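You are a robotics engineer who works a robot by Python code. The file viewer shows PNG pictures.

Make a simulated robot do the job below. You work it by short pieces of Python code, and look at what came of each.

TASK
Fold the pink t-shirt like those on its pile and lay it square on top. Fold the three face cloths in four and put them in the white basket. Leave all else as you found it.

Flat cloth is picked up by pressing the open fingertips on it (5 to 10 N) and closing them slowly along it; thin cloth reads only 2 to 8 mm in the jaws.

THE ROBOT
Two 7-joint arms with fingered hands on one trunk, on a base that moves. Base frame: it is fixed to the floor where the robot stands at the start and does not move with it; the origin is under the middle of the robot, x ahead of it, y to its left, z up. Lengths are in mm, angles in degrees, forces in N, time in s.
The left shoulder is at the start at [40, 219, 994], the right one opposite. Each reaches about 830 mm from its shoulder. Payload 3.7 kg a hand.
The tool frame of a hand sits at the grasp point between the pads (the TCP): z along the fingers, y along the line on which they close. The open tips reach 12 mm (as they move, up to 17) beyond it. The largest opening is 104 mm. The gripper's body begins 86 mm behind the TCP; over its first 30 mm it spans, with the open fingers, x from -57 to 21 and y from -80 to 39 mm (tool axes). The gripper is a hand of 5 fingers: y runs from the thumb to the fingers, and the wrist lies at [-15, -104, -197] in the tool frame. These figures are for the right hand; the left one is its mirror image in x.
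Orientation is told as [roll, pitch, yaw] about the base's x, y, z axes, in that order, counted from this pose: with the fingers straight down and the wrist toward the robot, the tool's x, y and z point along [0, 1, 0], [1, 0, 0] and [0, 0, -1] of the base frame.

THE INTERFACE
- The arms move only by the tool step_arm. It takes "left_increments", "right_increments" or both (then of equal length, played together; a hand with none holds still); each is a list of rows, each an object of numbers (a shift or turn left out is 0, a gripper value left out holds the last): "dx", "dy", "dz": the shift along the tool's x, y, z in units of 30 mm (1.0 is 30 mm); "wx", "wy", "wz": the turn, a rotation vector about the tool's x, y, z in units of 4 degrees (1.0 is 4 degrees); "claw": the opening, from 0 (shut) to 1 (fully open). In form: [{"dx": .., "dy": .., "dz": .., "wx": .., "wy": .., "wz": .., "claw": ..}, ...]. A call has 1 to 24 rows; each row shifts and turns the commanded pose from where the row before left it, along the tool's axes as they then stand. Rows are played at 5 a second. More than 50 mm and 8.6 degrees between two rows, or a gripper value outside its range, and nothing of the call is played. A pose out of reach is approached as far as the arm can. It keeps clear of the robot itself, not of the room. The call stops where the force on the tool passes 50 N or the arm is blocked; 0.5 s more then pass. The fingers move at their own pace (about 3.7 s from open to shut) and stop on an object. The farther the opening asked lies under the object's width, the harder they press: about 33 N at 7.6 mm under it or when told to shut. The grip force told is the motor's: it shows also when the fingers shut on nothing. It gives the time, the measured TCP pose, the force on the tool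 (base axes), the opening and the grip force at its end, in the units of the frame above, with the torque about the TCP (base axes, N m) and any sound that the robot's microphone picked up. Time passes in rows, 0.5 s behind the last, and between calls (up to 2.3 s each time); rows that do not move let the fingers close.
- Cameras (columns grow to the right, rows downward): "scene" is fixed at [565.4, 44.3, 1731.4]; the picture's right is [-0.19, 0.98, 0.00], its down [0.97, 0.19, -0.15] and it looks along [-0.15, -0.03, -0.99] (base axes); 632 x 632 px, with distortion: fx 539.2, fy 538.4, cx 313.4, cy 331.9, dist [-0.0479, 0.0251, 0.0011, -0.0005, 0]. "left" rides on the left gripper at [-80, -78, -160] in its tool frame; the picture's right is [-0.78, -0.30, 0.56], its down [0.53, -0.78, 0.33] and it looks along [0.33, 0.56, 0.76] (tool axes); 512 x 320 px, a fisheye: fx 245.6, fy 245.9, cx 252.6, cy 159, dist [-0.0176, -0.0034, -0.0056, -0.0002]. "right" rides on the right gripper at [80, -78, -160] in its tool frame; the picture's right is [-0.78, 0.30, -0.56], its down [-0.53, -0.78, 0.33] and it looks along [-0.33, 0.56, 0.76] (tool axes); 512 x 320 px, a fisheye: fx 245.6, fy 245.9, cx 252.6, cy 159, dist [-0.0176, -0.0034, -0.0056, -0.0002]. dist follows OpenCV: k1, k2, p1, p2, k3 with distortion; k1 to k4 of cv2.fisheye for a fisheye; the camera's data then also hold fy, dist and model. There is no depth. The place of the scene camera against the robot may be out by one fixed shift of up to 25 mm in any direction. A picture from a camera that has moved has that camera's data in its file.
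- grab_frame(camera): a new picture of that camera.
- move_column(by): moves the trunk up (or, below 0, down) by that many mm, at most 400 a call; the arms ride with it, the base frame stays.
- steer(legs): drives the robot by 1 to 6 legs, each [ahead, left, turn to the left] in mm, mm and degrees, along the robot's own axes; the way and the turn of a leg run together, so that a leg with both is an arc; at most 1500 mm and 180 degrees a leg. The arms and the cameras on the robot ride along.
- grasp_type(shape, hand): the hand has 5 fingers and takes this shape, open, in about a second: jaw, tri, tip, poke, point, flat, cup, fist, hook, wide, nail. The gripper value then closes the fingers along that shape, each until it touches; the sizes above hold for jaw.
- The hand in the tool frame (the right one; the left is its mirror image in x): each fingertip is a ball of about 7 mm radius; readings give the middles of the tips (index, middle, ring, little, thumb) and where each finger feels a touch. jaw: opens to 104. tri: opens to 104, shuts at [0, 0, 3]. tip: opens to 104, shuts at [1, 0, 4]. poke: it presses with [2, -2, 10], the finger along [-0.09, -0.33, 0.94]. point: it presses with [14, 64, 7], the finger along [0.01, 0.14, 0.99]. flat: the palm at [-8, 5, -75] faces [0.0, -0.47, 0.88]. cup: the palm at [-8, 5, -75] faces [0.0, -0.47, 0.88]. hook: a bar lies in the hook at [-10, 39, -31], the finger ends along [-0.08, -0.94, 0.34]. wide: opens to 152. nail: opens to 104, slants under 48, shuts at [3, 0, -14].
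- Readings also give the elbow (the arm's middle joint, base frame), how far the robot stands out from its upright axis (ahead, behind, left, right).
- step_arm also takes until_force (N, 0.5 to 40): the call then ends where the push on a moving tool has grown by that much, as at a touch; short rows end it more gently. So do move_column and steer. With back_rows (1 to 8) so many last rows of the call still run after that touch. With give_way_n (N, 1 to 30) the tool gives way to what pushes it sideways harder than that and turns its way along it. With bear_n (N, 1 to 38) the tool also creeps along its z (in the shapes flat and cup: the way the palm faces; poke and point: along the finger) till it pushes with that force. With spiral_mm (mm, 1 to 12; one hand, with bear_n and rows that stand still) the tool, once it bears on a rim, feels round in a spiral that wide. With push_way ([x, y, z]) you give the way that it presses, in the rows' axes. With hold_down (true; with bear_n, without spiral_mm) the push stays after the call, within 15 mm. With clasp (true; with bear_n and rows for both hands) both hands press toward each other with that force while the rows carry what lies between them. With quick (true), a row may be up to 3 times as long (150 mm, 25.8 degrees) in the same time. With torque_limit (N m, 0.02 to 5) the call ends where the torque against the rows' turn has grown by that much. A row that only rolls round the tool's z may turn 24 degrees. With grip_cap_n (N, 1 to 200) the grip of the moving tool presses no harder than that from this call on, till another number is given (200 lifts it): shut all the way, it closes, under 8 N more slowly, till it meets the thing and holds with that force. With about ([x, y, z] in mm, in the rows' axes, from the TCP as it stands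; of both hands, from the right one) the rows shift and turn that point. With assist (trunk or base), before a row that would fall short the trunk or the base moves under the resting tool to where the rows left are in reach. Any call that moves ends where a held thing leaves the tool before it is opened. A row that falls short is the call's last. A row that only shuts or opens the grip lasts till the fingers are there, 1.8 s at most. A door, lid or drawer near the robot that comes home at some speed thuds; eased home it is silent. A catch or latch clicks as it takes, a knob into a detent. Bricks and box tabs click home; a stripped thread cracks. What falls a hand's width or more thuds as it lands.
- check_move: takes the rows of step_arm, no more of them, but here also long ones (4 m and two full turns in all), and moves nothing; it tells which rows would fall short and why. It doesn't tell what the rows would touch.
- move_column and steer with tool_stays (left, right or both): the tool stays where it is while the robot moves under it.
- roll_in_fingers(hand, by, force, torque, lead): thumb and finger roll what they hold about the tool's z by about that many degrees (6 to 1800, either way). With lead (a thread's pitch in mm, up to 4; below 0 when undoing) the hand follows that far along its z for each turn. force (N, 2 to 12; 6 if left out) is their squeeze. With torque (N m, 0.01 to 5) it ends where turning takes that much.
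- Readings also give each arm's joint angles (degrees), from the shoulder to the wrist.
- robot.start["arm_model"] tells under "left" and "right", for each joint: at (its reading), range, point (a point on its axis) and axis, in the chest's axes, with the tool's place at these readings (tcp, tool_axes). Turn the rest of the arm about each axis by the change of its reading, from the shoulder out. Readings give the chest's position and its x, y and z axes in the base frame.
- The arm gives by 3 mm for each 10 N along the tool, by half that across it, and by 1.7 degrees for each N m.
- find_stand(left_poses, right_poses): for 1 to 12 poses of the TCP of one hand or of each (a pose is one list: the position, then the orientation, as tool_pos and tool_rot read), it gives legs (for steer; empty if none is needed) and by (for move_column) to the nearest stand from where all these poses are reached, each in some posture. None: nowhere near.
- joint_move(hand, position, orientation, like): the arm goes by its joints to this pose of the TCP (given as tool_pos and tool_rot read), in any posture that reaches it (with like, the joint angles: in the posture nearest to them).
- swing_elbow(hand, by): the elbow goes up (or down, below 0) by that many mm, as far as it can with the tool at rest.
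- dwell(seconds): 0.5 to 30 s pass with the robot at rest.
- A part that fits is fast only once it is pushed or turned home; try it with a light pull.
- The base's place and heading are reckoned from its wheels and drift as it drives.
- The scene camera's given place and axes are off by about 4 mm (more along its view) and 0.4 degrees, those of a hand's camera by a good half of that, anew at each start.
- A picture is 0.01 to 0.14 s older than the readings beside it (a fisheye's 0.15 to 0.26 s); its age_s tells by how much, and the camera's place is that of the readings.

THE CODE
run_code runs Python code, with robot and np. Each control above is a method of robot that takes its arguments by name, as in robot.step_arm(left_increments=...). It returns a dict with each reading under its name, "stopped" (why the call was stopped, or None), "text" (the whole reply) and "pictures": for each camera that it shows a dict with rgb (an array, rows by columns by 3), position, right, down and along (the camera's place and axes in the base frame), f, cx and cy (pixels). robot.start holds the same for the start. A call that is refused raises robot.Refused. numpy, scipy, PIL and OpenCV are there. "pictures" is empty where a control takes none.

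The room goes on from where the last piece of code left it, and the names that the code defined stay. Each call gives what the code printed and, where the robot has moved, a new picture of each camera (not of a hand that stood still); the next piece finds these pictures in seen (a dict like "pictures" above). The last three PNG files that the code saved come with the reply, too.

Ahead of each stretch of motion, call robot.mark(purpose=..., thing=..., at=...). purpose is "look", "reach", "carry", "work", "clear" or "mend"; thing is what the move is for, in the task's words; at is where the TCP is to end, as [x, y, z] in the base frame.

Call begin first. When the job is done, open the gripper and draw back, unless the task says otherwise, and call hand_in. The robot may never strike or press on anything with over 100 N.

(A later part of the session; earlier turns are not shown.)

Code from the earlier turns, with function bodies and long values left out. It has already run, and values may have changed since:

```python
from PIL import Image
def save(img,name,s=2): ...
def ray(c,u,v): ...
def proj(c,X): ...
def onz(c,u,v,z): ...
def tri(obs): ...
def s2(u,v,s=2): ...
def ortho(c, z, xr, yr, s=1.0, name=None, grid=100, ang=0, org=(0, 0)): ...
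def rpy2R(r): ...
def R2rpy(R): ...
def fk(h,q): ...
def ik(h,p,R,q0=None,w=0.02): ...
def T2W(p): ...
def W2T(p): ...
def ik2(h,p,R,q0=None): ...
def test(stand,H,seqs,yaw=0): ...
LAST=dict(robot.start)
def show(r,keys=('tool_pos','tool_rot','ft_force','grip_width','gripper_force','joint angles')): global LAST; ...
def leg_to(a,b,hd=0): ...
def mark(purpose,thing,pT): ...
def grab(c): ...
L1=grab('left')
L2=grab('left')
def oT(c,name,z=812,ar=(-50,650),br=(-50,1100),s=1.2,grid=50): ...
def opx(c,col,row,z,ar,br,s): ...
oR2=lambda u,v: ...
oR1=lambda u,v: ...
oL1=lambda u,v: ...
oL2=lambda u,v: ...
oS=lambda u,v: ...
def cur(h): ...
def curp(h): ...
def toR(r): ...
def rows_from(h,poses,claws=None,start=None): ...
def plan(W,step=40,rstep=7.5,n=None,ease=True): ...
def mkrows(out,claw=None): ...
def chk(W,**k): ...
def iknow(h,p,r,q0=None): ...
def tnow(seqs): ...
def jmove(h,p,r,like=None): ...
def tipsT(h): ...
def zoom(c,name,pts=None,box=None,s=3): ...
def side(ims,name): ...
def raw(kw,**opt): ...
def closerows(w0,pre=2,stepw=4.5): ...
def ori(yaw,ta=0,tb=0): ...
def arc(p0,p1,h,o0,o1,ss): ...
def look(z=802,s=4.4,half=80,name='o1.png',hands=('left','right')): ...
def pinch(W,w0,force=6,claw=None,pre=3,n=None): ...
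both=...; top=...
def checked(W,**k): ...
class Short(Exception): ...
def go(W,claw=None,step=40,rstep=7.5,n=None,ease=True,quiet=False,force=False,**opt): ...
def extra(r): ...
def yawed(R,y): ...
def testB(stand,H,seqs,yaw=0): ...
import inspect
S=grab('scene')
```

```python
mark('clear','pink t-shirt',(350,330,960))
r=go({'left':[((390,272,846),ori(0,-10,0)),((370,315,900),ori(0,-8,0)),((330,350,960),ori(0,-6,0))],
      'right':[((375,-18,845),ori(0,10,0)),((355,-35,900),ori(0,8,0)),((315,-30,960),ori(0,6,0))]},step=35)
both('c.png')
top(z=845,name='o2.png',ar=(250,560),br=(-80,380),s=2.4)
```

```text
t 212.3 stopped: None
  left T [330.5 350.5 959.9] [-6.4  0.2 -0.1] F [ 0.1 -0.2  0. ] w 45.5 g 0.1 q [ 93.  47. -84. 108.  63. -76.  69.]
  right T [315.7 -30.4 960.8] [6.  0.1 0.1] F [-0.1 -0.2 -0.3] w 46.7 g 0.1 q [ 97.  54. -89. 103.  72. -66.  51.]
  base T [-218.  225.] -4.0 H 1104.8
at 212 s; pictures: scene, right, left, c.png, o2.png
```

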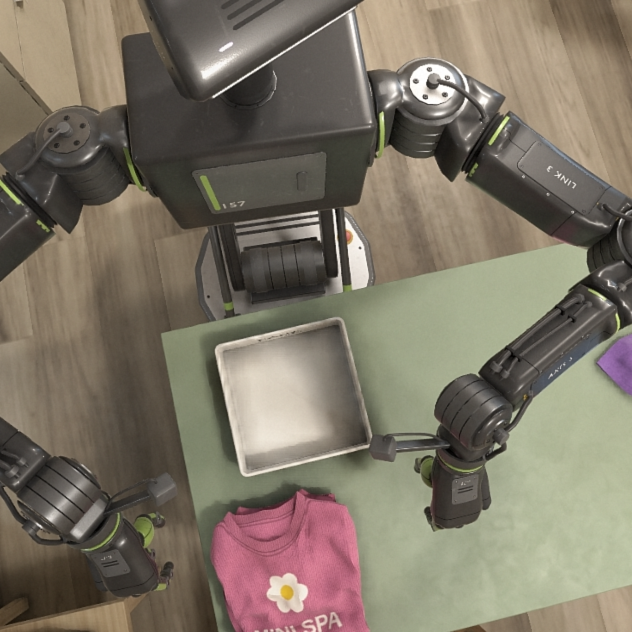

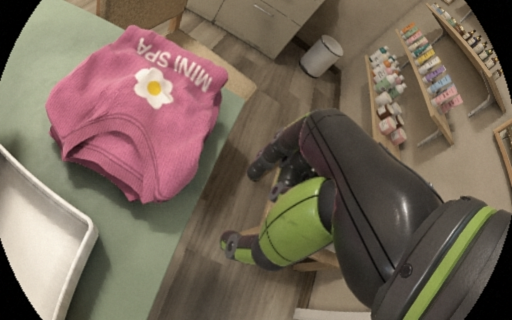

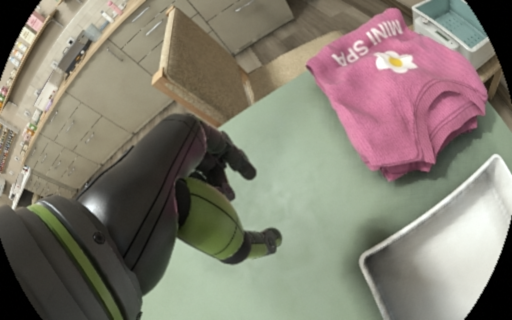

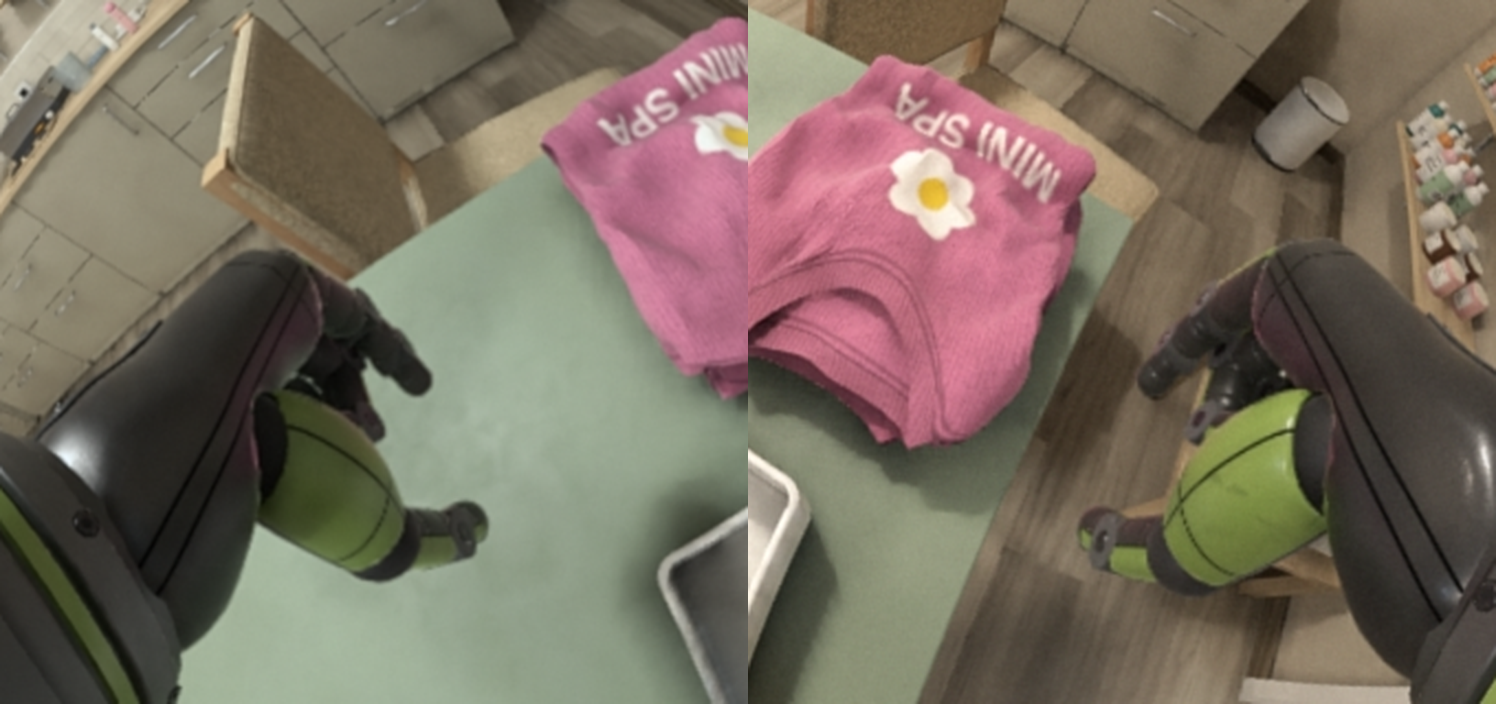

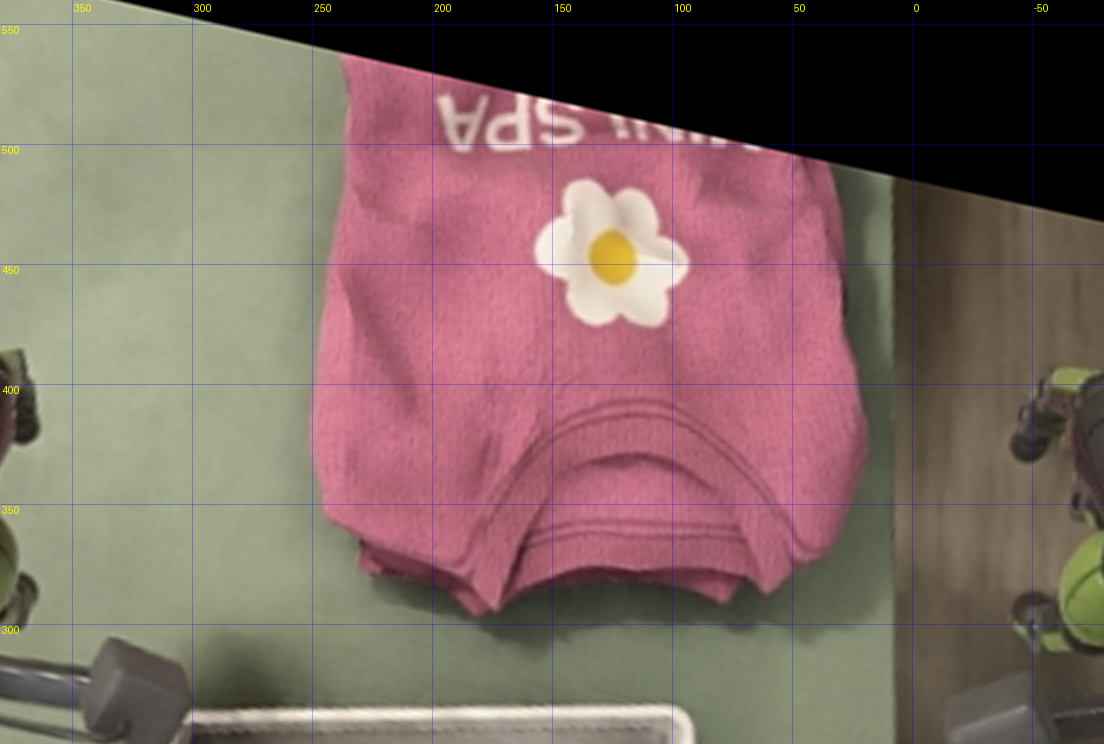

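```python
side([zoom(L1,None,None,None,1.6),zoom(L2,None,None,None,1.6)],'c.png')
side([oT(L1,None,z=806,ar=(-50,650),br=(600,1100),s=1.4),oT(L2,None,z=806,ar=(-50,650),br=(600,1100),s=1.4)],'o1.png')
print(W2T(L1['position']),W2T(L2['position']))
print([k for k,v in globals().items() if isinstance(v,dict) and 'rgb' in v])
st=robot.start['pictures']
side([zoom(st['left'],None,None,None,1.6),zoom(st['right'],None,None,None,1.6)],'o2.png')
```

```text
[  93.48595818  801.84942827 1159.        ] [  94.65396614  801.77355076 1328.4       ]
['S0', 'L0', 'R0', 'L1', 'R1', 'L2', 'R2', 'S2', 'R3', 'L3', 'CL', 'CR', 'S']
at 212 s; pictures: c.png, o1.png, o2.png
```

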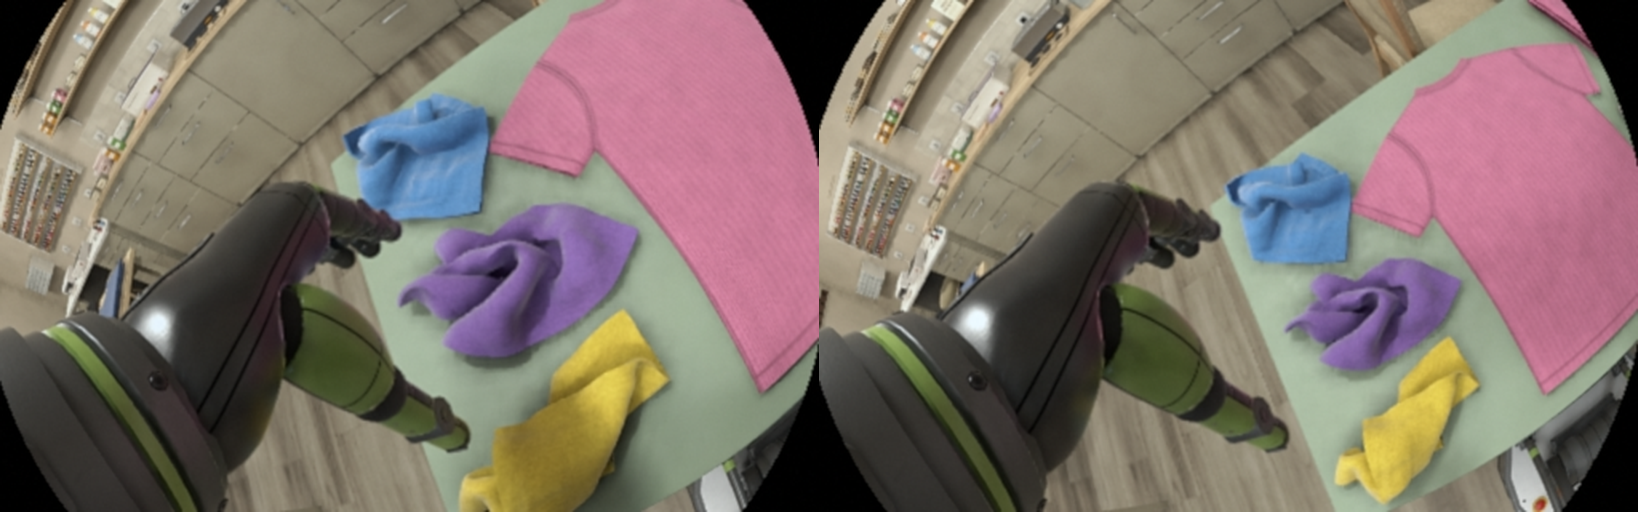

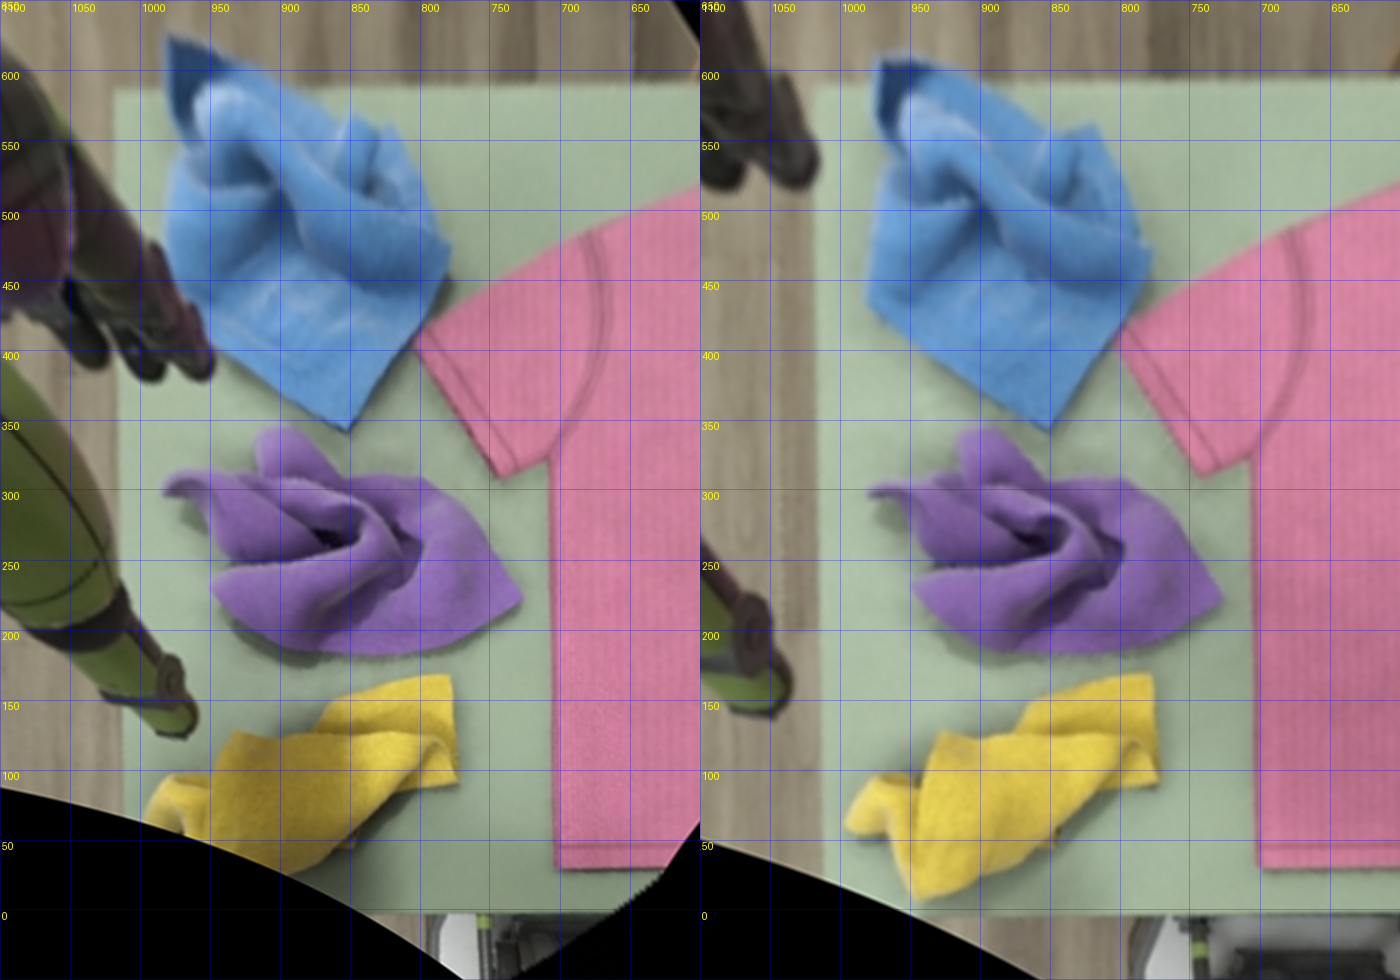

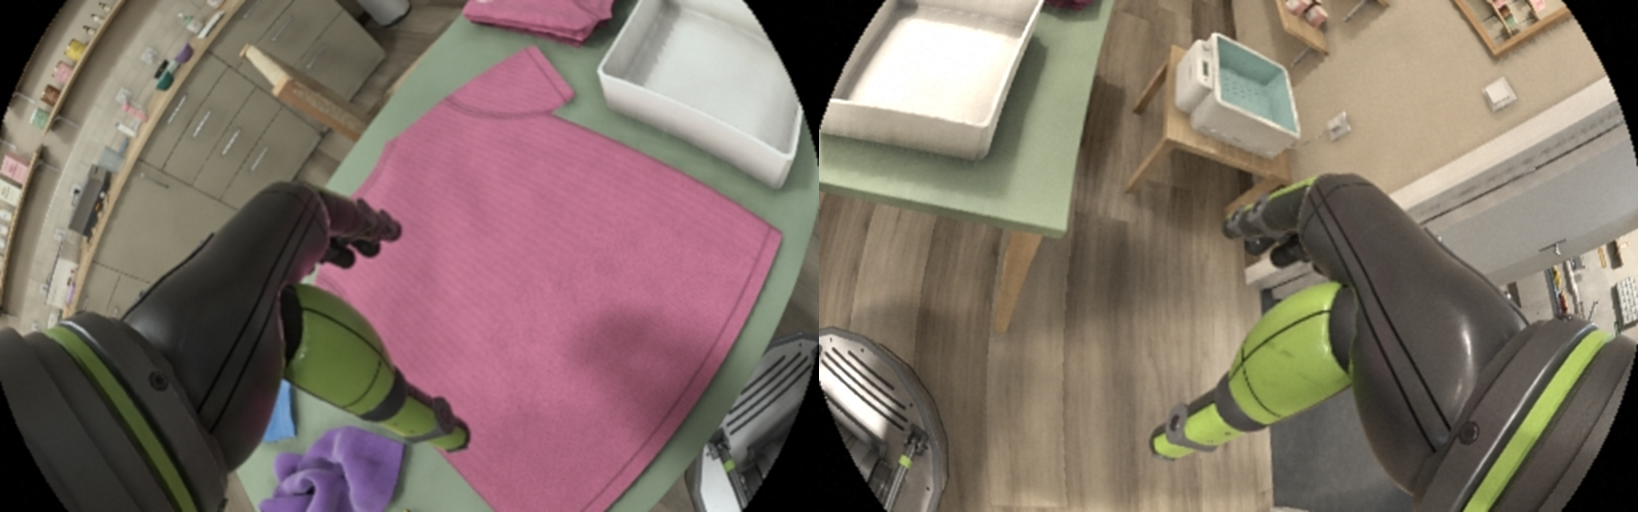

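```python
mark('reach','face cloths',(150,880,1000))
leg=leg_to(-275,570,0); print(leg)
r=robot.steer(legs=[leg]); show(r); extra(r)
r=robot.move_column(by=60); show(r); extra(r)
```

```text
[-68.97585425434123, 342.852200646354, 4.0]
t 215.0 stopped: None
  left T [268.  732.1 960.1] [-6.5  0.3  3.2] F [ 0.3 -0.  -0.2] w 45.5 g 0.0 q [ 93.  47. -84. 108.  63. -76.  69.]
  right T [275.5 351.3 960.5] [6.  0.1 3.5] F [ 0.1 -0.1 -0.2] w 46.7 g 0.0 q [ 97.  54. -89. 103.  72. -66.  51.]
  base T [-271.1  573.1] -0.9 H 1104.9
t 216.4 stopped: None
  left T [ 267.8  731.5 1020.1] [-6.4  0.3  3.2] F [ 0.3 -0.  -0.2] w 45.5 g 0.0 q [ 94.  47. -85. 108.  64. -76.  69.]
  right T [ 276.2  350.5 1019.8] [6.1 0.2 3.5] F [ 0.1 -0.2 -0.1] w 46.7 g 0.0 q [ 97.  54. -90. 103.  72. -65.  51.]
  base T [-271.1  573.2] -0.9 H 1162.7
at 216 s; pictures: scene, right, left
```

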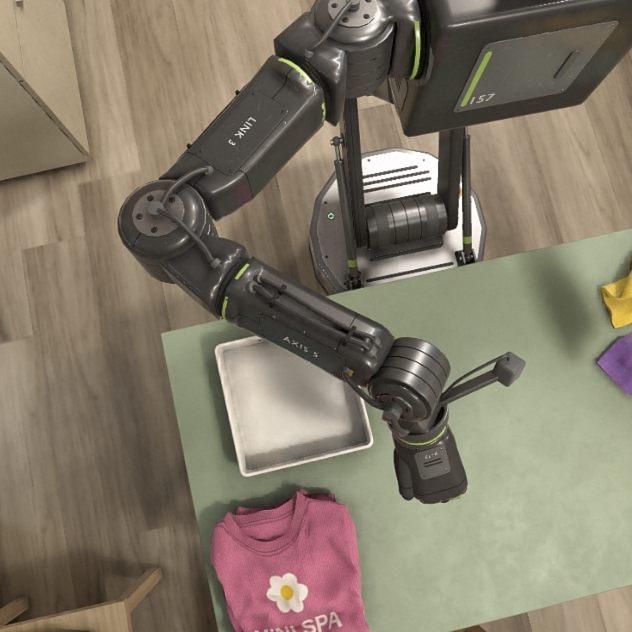

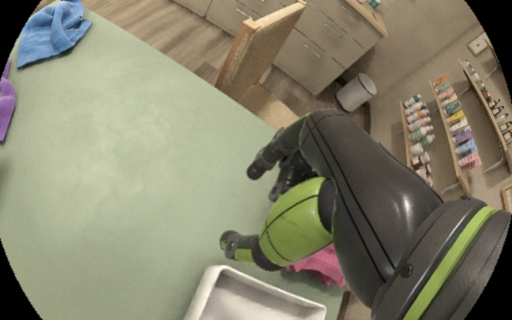

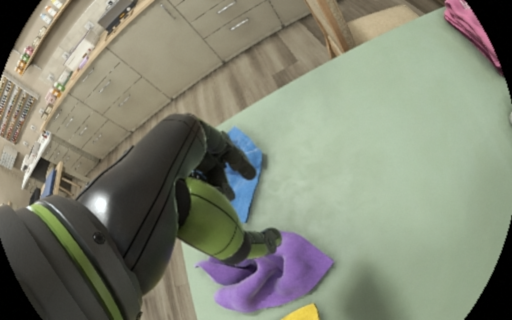

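```python
CL=grab('left');CR=grab('right');S=grab('scene')
side([oT(CL,None,z=803,ar=(50,450),br=(650,1030),s=2.2),oT(S,None,z=803,ar=(50,450),br=(650,900),s=2.2)],'o1.png')
zoom(L1,'c.png',None,(230,100,440,320),5)
```

```text
at 216 s; pictures: o1.png, c.png
```

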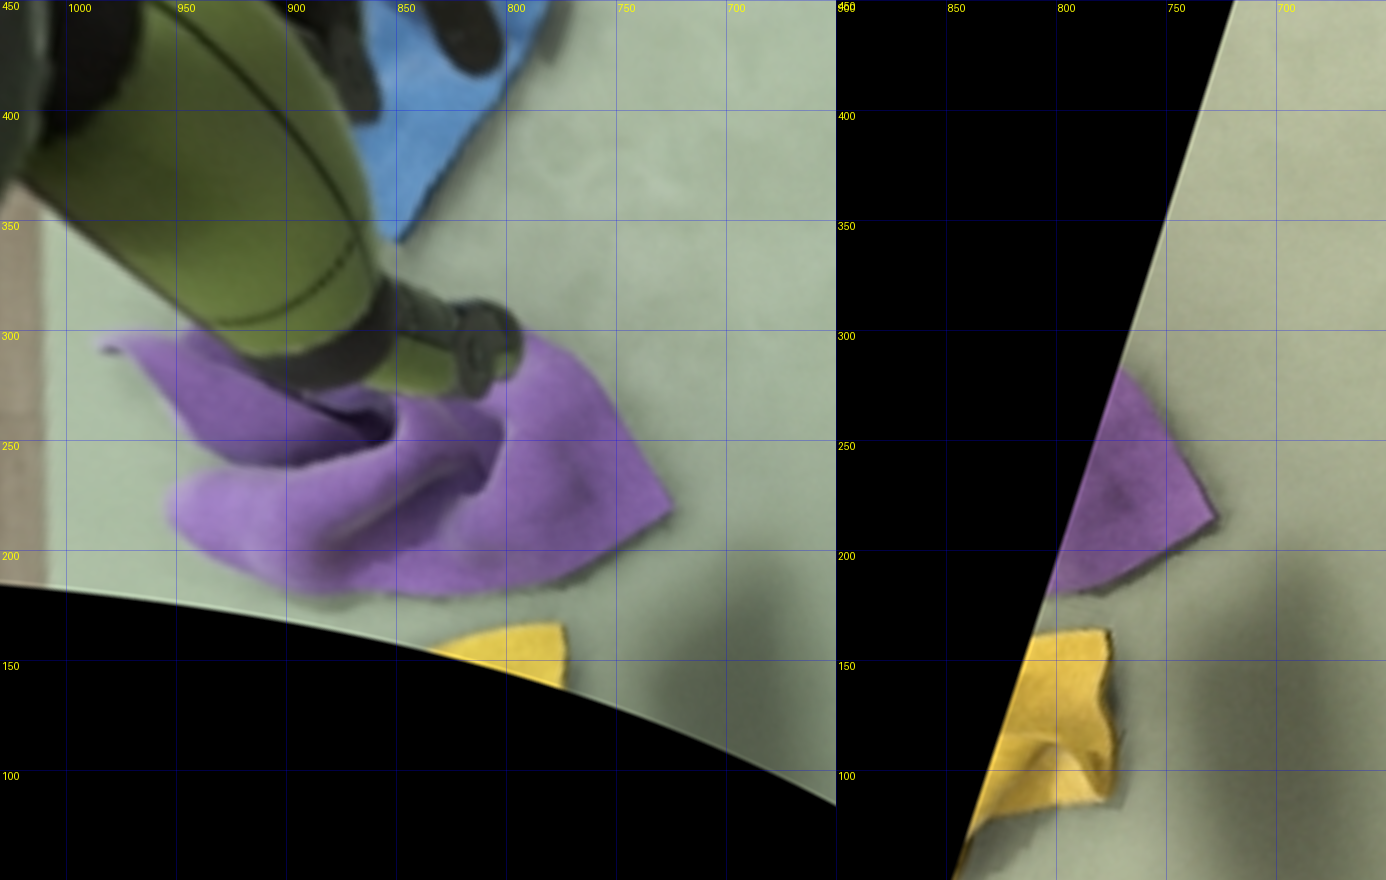

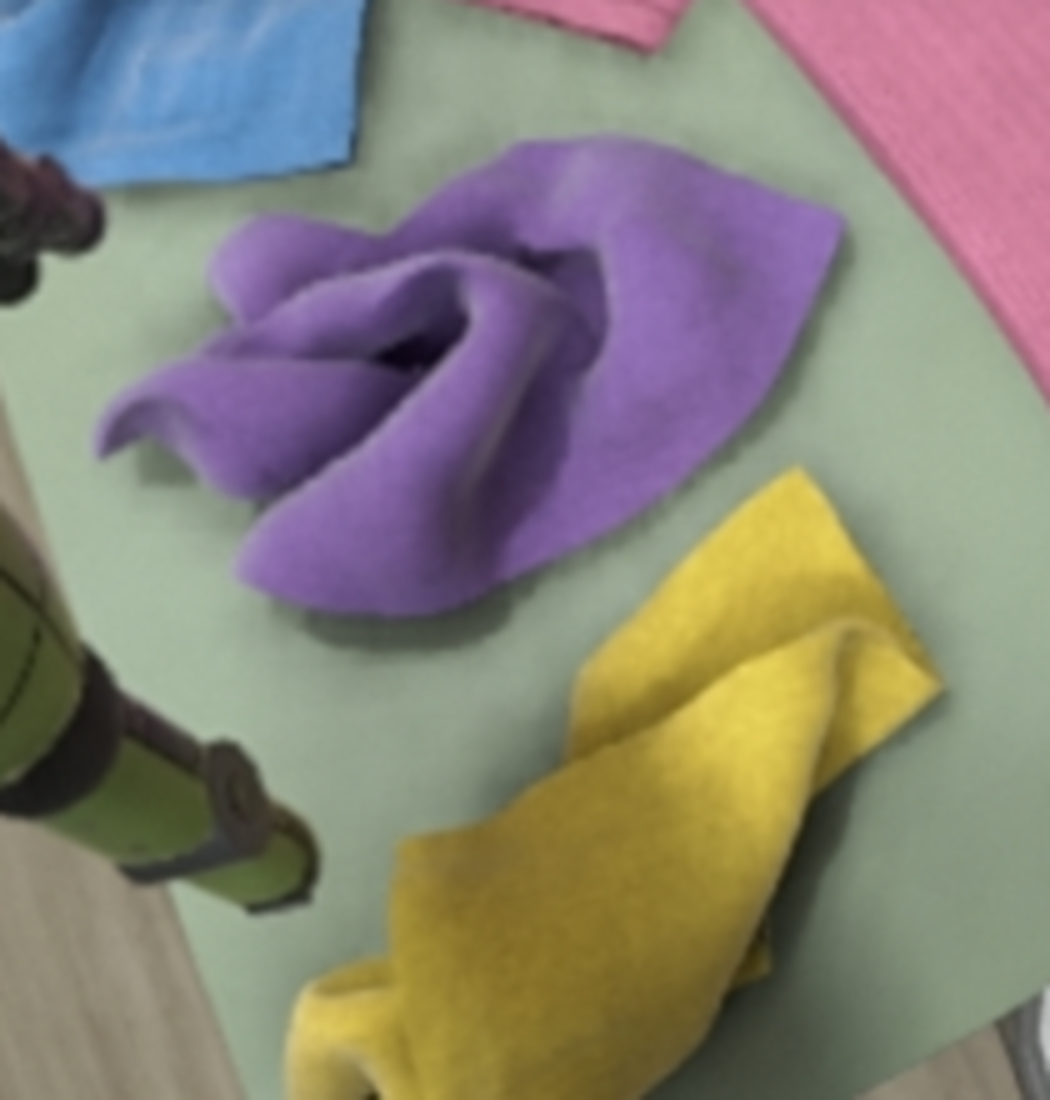

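```python
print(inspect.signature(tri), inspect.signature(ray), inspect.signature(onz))
def orth(cs,zs,ar,br,s=3,name='o1.png',grid=20):
    rows=[]
    for z in zs:
        ims=[oT(c,None,z=z,ar=ar,br=br,s=s,grid=grid) for c in cs]
        W=sum(i.width for i in ims); o=Image.new('RGB',(W,ims[0].height)); x=0
        for i in ims: o.paste(i,(x,0)); x+=i.width
        rows.append(o)
    o=Image.new('RGB',(rows[0].width,sum(r.height for r in rows))); y=0
    for r_ in rows: o.paste(r_,(0,y)); y+=r_.height
    o.save(name)
def triT(obs):
    """obs: list of (cam, (a,b,z)) apparent ortho positions -> 3D point in T"""
    A=np.zeros((3,3)); bb=np.zeros(3)
    for c,p in obs:
        o=W2T(c['position']); d=np.array(p,float)-o; d/=np.linalg.norm(d)
        M=np.eye(3)-np.outer(d,d); A+=M; bb+=M@o
    x=np.linalg.solve(A,bb)
    res=[]
    for c,p in obs:
        o=W2T(c['position']); d=np.array(p,float)-o; d/=np.linalg.norm(d); res.append(float(np.linalg.norm((np.eye(3)-np.outer(d,d))@(x-o))))
    return x.round(1),np.round(res,1)
orth([L1,L2,CL],[803,830],(160,320),(850,1000),s=3.2)
print(W2T(CL['position']))
print(triT([(L1,(228,951,806)),(L2,(228,948,806)),(CL,(215,955,803))]))
print(triT([(L1,(221,727,806)),(L2,(221,726,806)),(CL,(218,724,803)),(S,(214,727,803))]))
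```

```text
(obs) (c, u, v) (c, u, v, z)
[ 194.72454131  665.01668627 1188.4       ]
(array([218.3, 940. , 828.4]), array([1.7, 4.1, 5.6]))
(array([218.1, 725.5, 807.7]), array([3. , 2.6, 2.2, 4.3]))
at 216 s; pictures: o1.png
```

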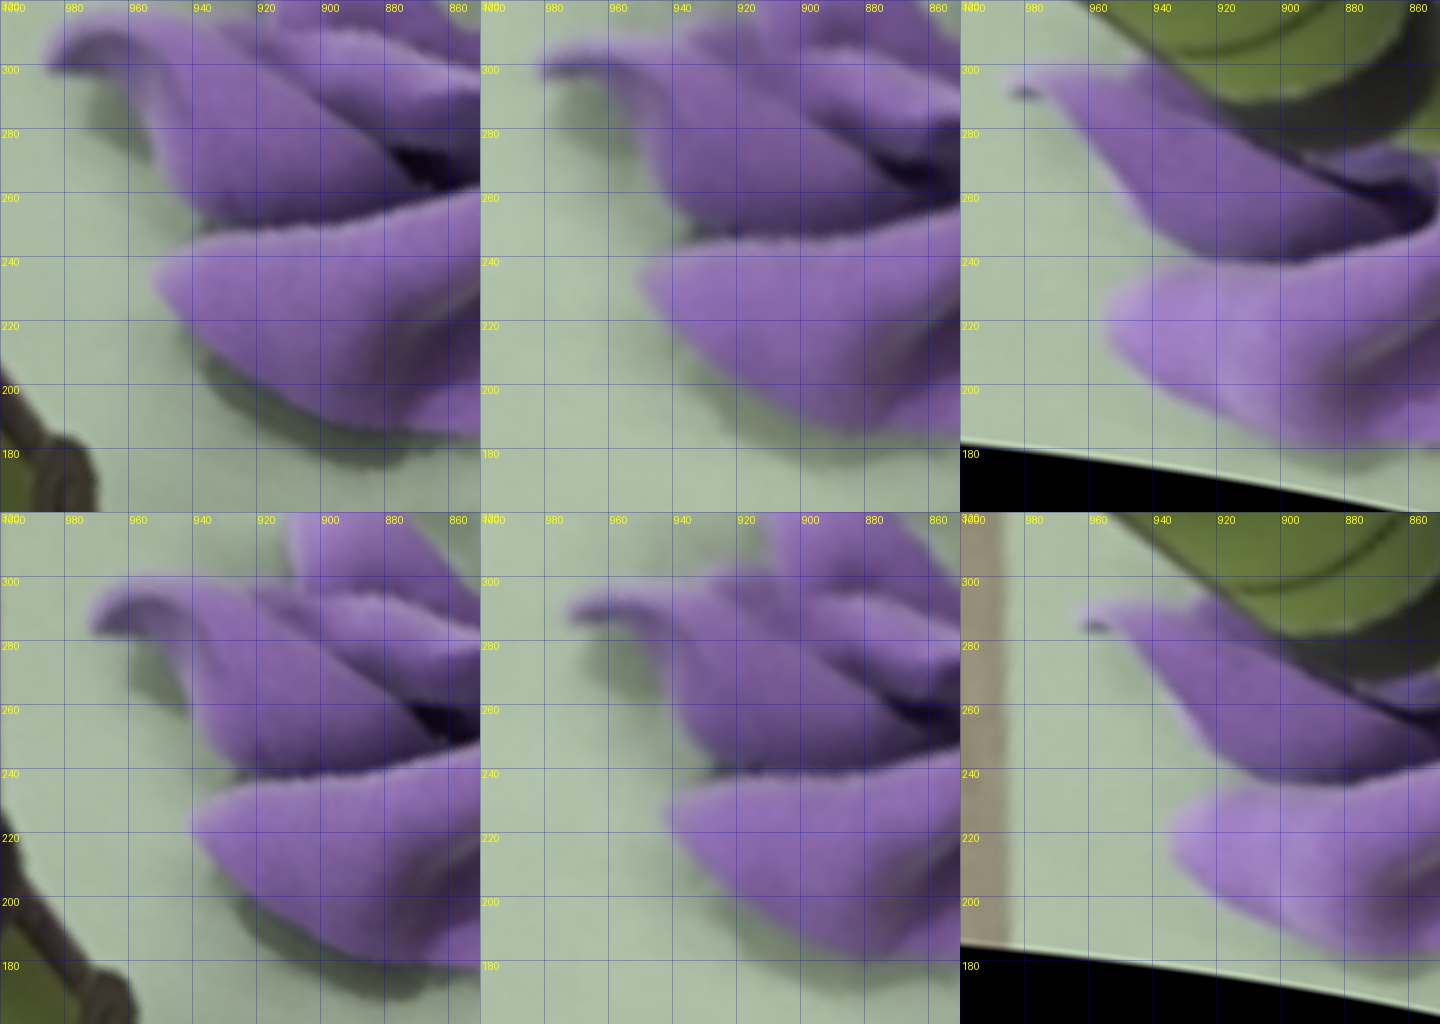

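```python
mark('reach','purple face cloth',(205,990,900))
r=go({'left':[((235,900,990),ori(0,-4,0)),((205,1000,905),ori(0,-4,0))],
      'right':[((250,560,980),ori(10,10,0)),((215,700,895),ori(15,12,0))]},claw=56,step=45)
both('c.png')
orth([CL,CR],[810],(100,400),(680,1040),s=2.0)
```

```text
t 219.7 stopped: None
  left T [206.  998.3 905.6] [-4.1  0.  -0. ] F [ 0.1 -0.1 -0.1] w 55.8 g 0.1 q [ 80.  85. -91. 104.  73. -44.  28.]
  right T [215.  699.1 896.1] [11.6 -3.  14.8] F [ 0.3 -0.1 -0.3] w 54.5 g 0.1 q [ 82.   8. -96.  94.  43. -64.  87.]
  base T [-271.1  573.1] -0.9 H 1164.4
at 220 s; pictures: scene, right, left, c.png, o1.png
```

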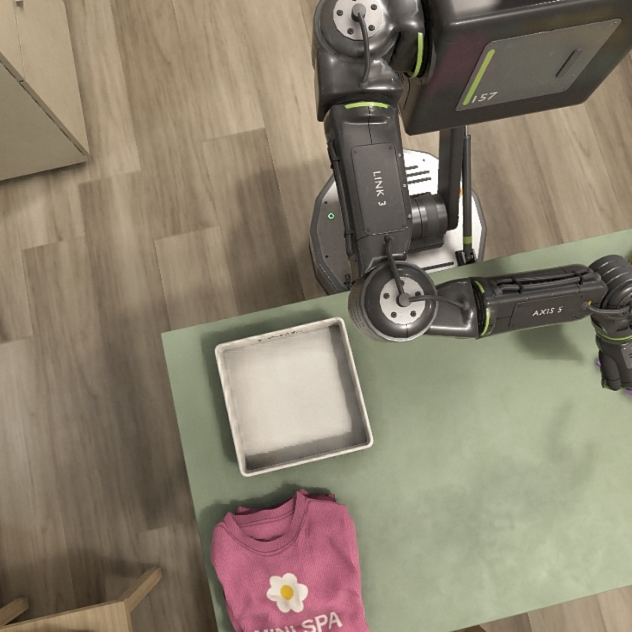

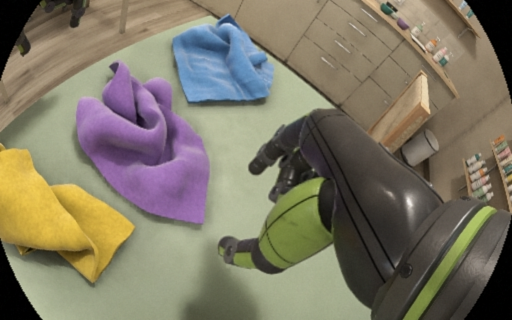

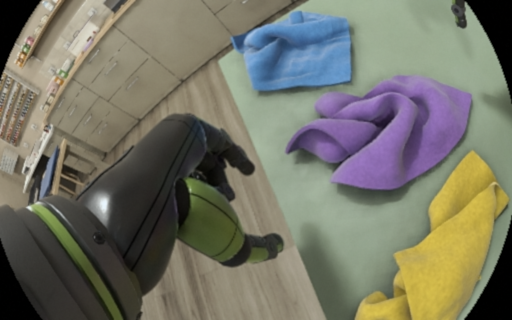

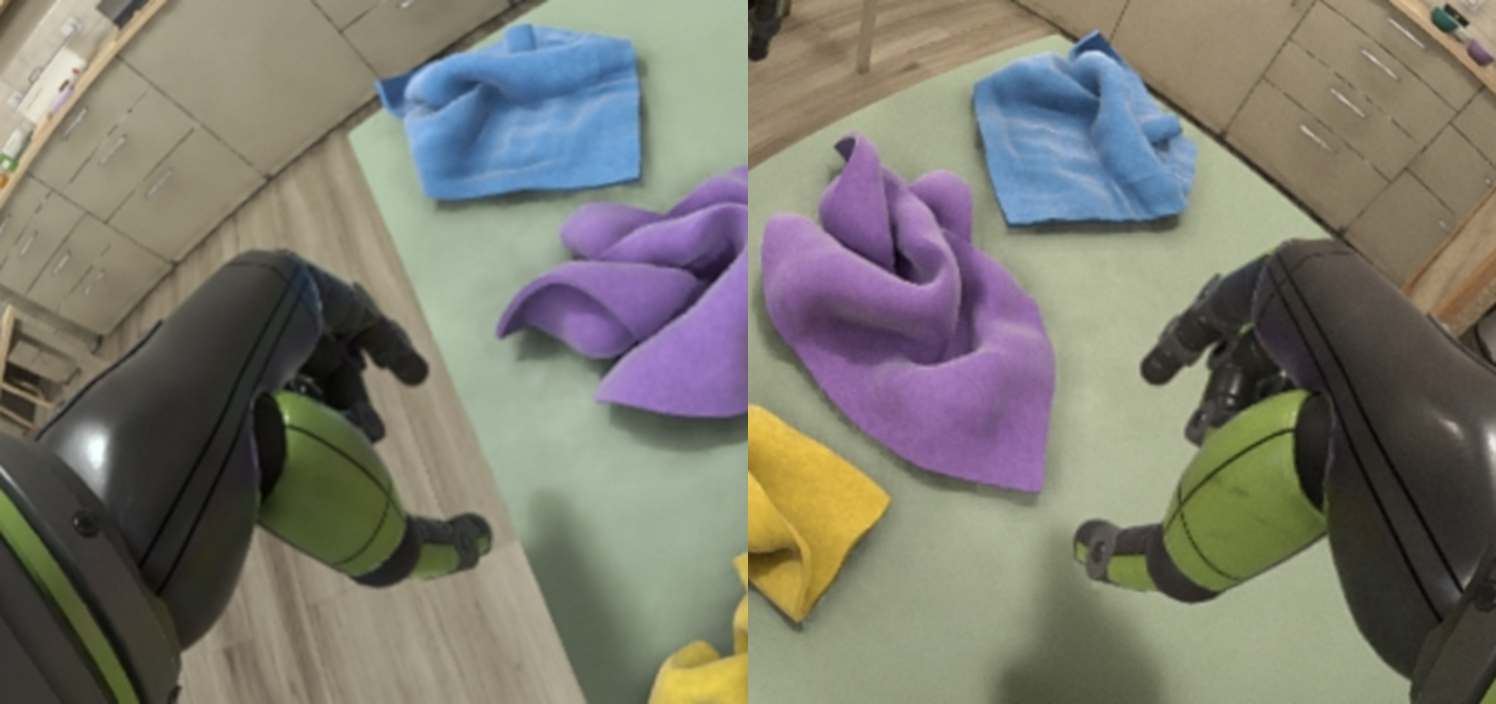

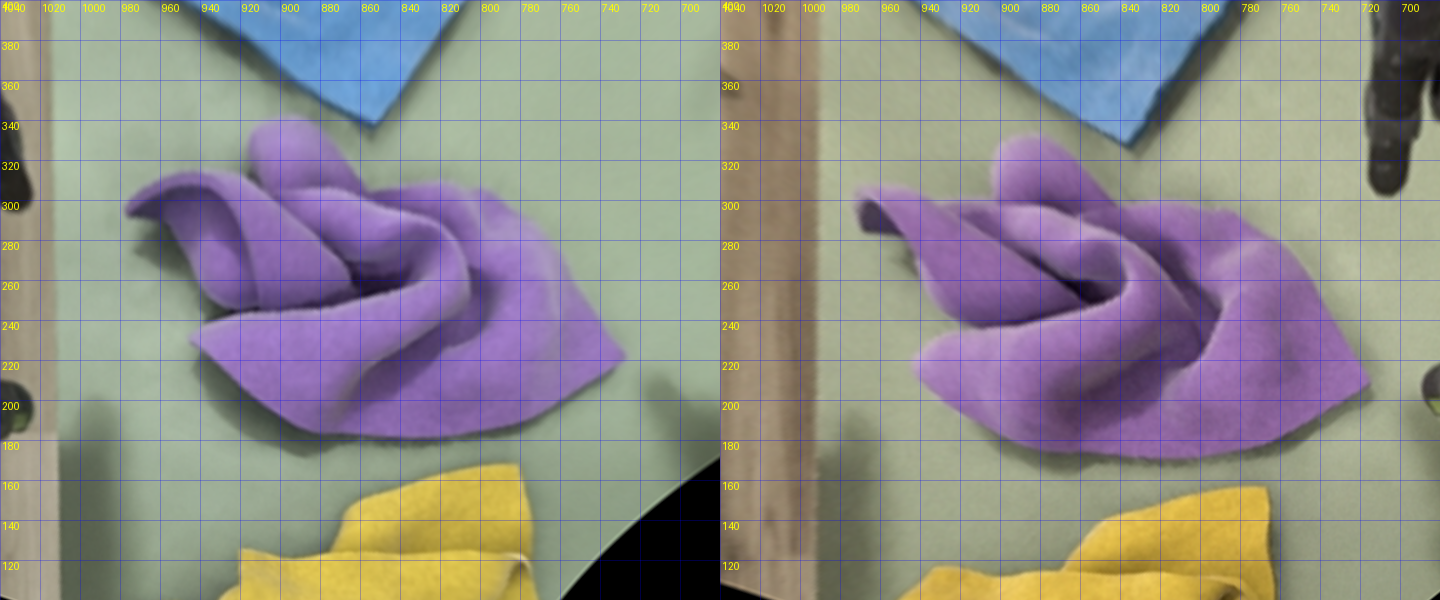

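```python
mark('reach','purple face cloth',(221,927,816))
r=go({'left':[((221,935,856),ori(0,-14,0))],
      'right':[((224,742,835),ori(0,16,0))]},claw={'left':42,'right':34},step=25)
look(z=808,s=4.4,half=80)
both('c.png')
```

```text
t 221.2 stopped: None
  left T [221.1 935.8 856. ] [-13.8   0.2   0. ] F [-0.1  0.  -0.1] w 42.6 g 0.0 q [ 73.  78. -93. 102.  73. -33.  37.]
  right T [224.2 741.8 834.3] [15.9  0.1  0.2] F [ 0.2 -0.4 -0.2] w 32.4 g 0.1 q [ 70.  -3. -94.  80.  33. -68.  98.]
  base T [-271.1  573.1] -0.9 H 1165.4
at 221 s; pictures: scene, right, left, o1.png, c.png
```

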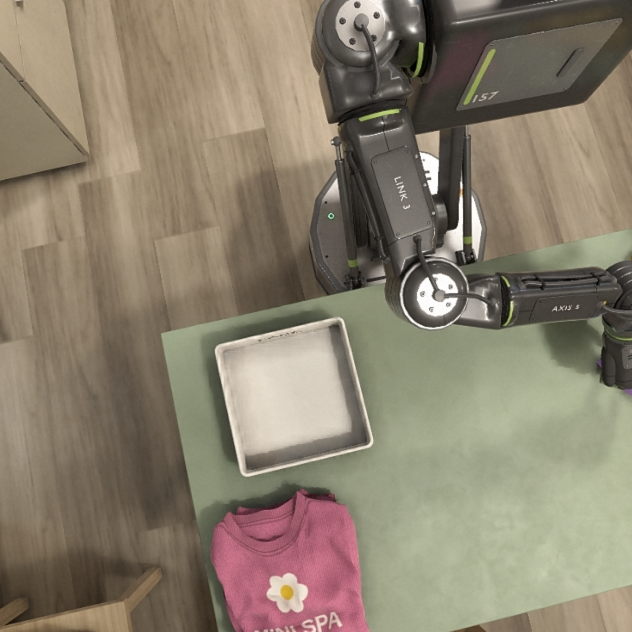

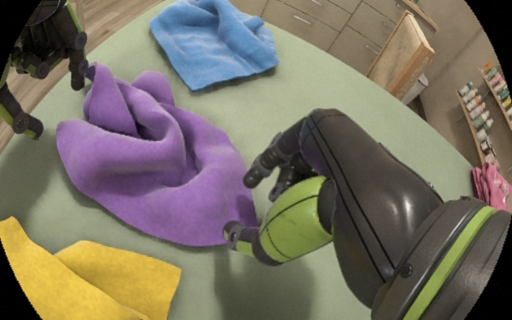

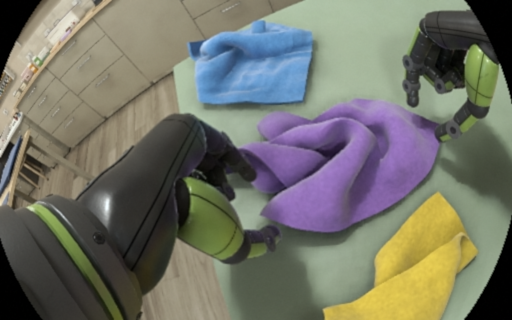

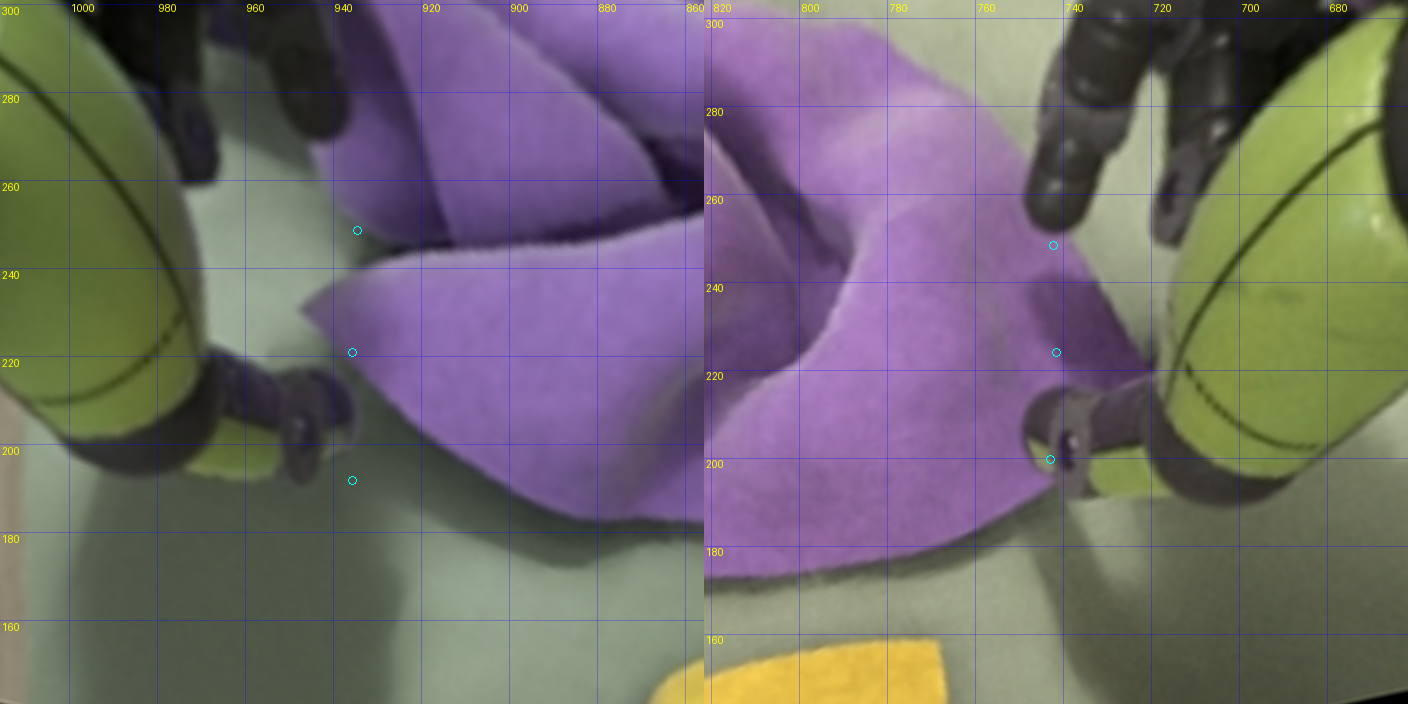

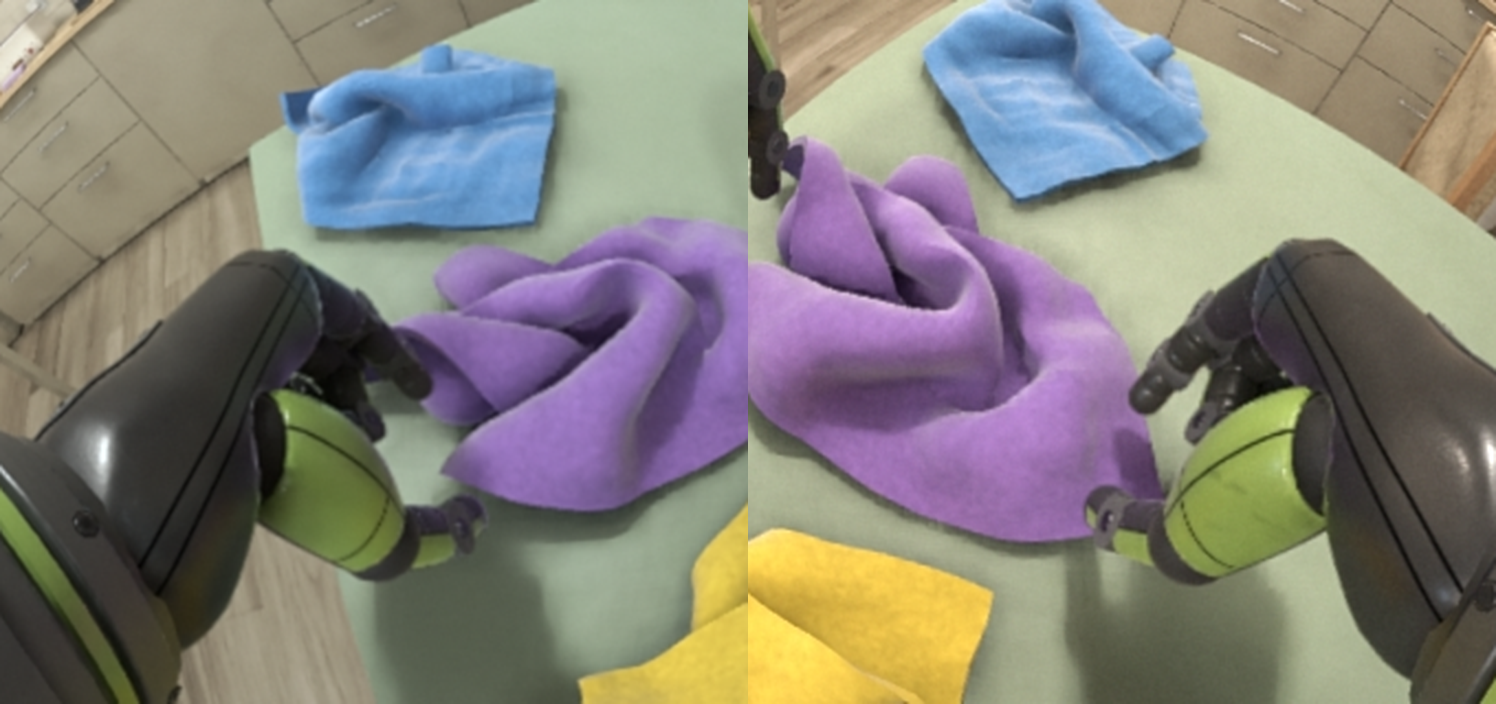

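```python
mark('reach','purple face cloth',(224,743,810))
r=go({'left':[((219,928,817),ori(6,-16,0))],
      'right':[((224,743,814),ori(0,16,0))]},step=12)
r=raw({'right_increments':closerows(32,pre=3,stepw=4)},bear_n=7)
both('c.png')
```

```text
t 222.6 stopped: None
  left T [219.1 927.6 817.6] [-16.2   1.2   5.6] F [0.5 0.8 1.9] w 43.2 g 0.0 q [ 68.  76. -94. 101.  62. -29.  52.]
  right T [223.8 743.4 814.2] [15.8  0.  -0.2] F [ 0.3 -0.3 -0.3] w 31.3 g 0.1 q [ 66.  -3. -92.  77.  29. -68.  96.]
  base T [-271.1  573.2] -0.9 H 1165.2
t 226.0 stopped: None
  left T [218.7 927.4 817.8] [-16.2   1.2   5.5] F [ 0.  -0.4  1.8] w 41.9 g 0.1 q [ 68.  76. -94. 101.  62. -29.  51.]
  right T [224.5 747.5 806.1] [16.1 -0.2 -0.1] F [-0.2 -1.1  7.1] w 13.0 g 11.8 q [ 65.  -4. -92.  75.  28. -66.  96.]
  base T [-271.1  573.1] -0.9 H 1165.5
at 226 s; pictures: scene, right, left, c.png
```

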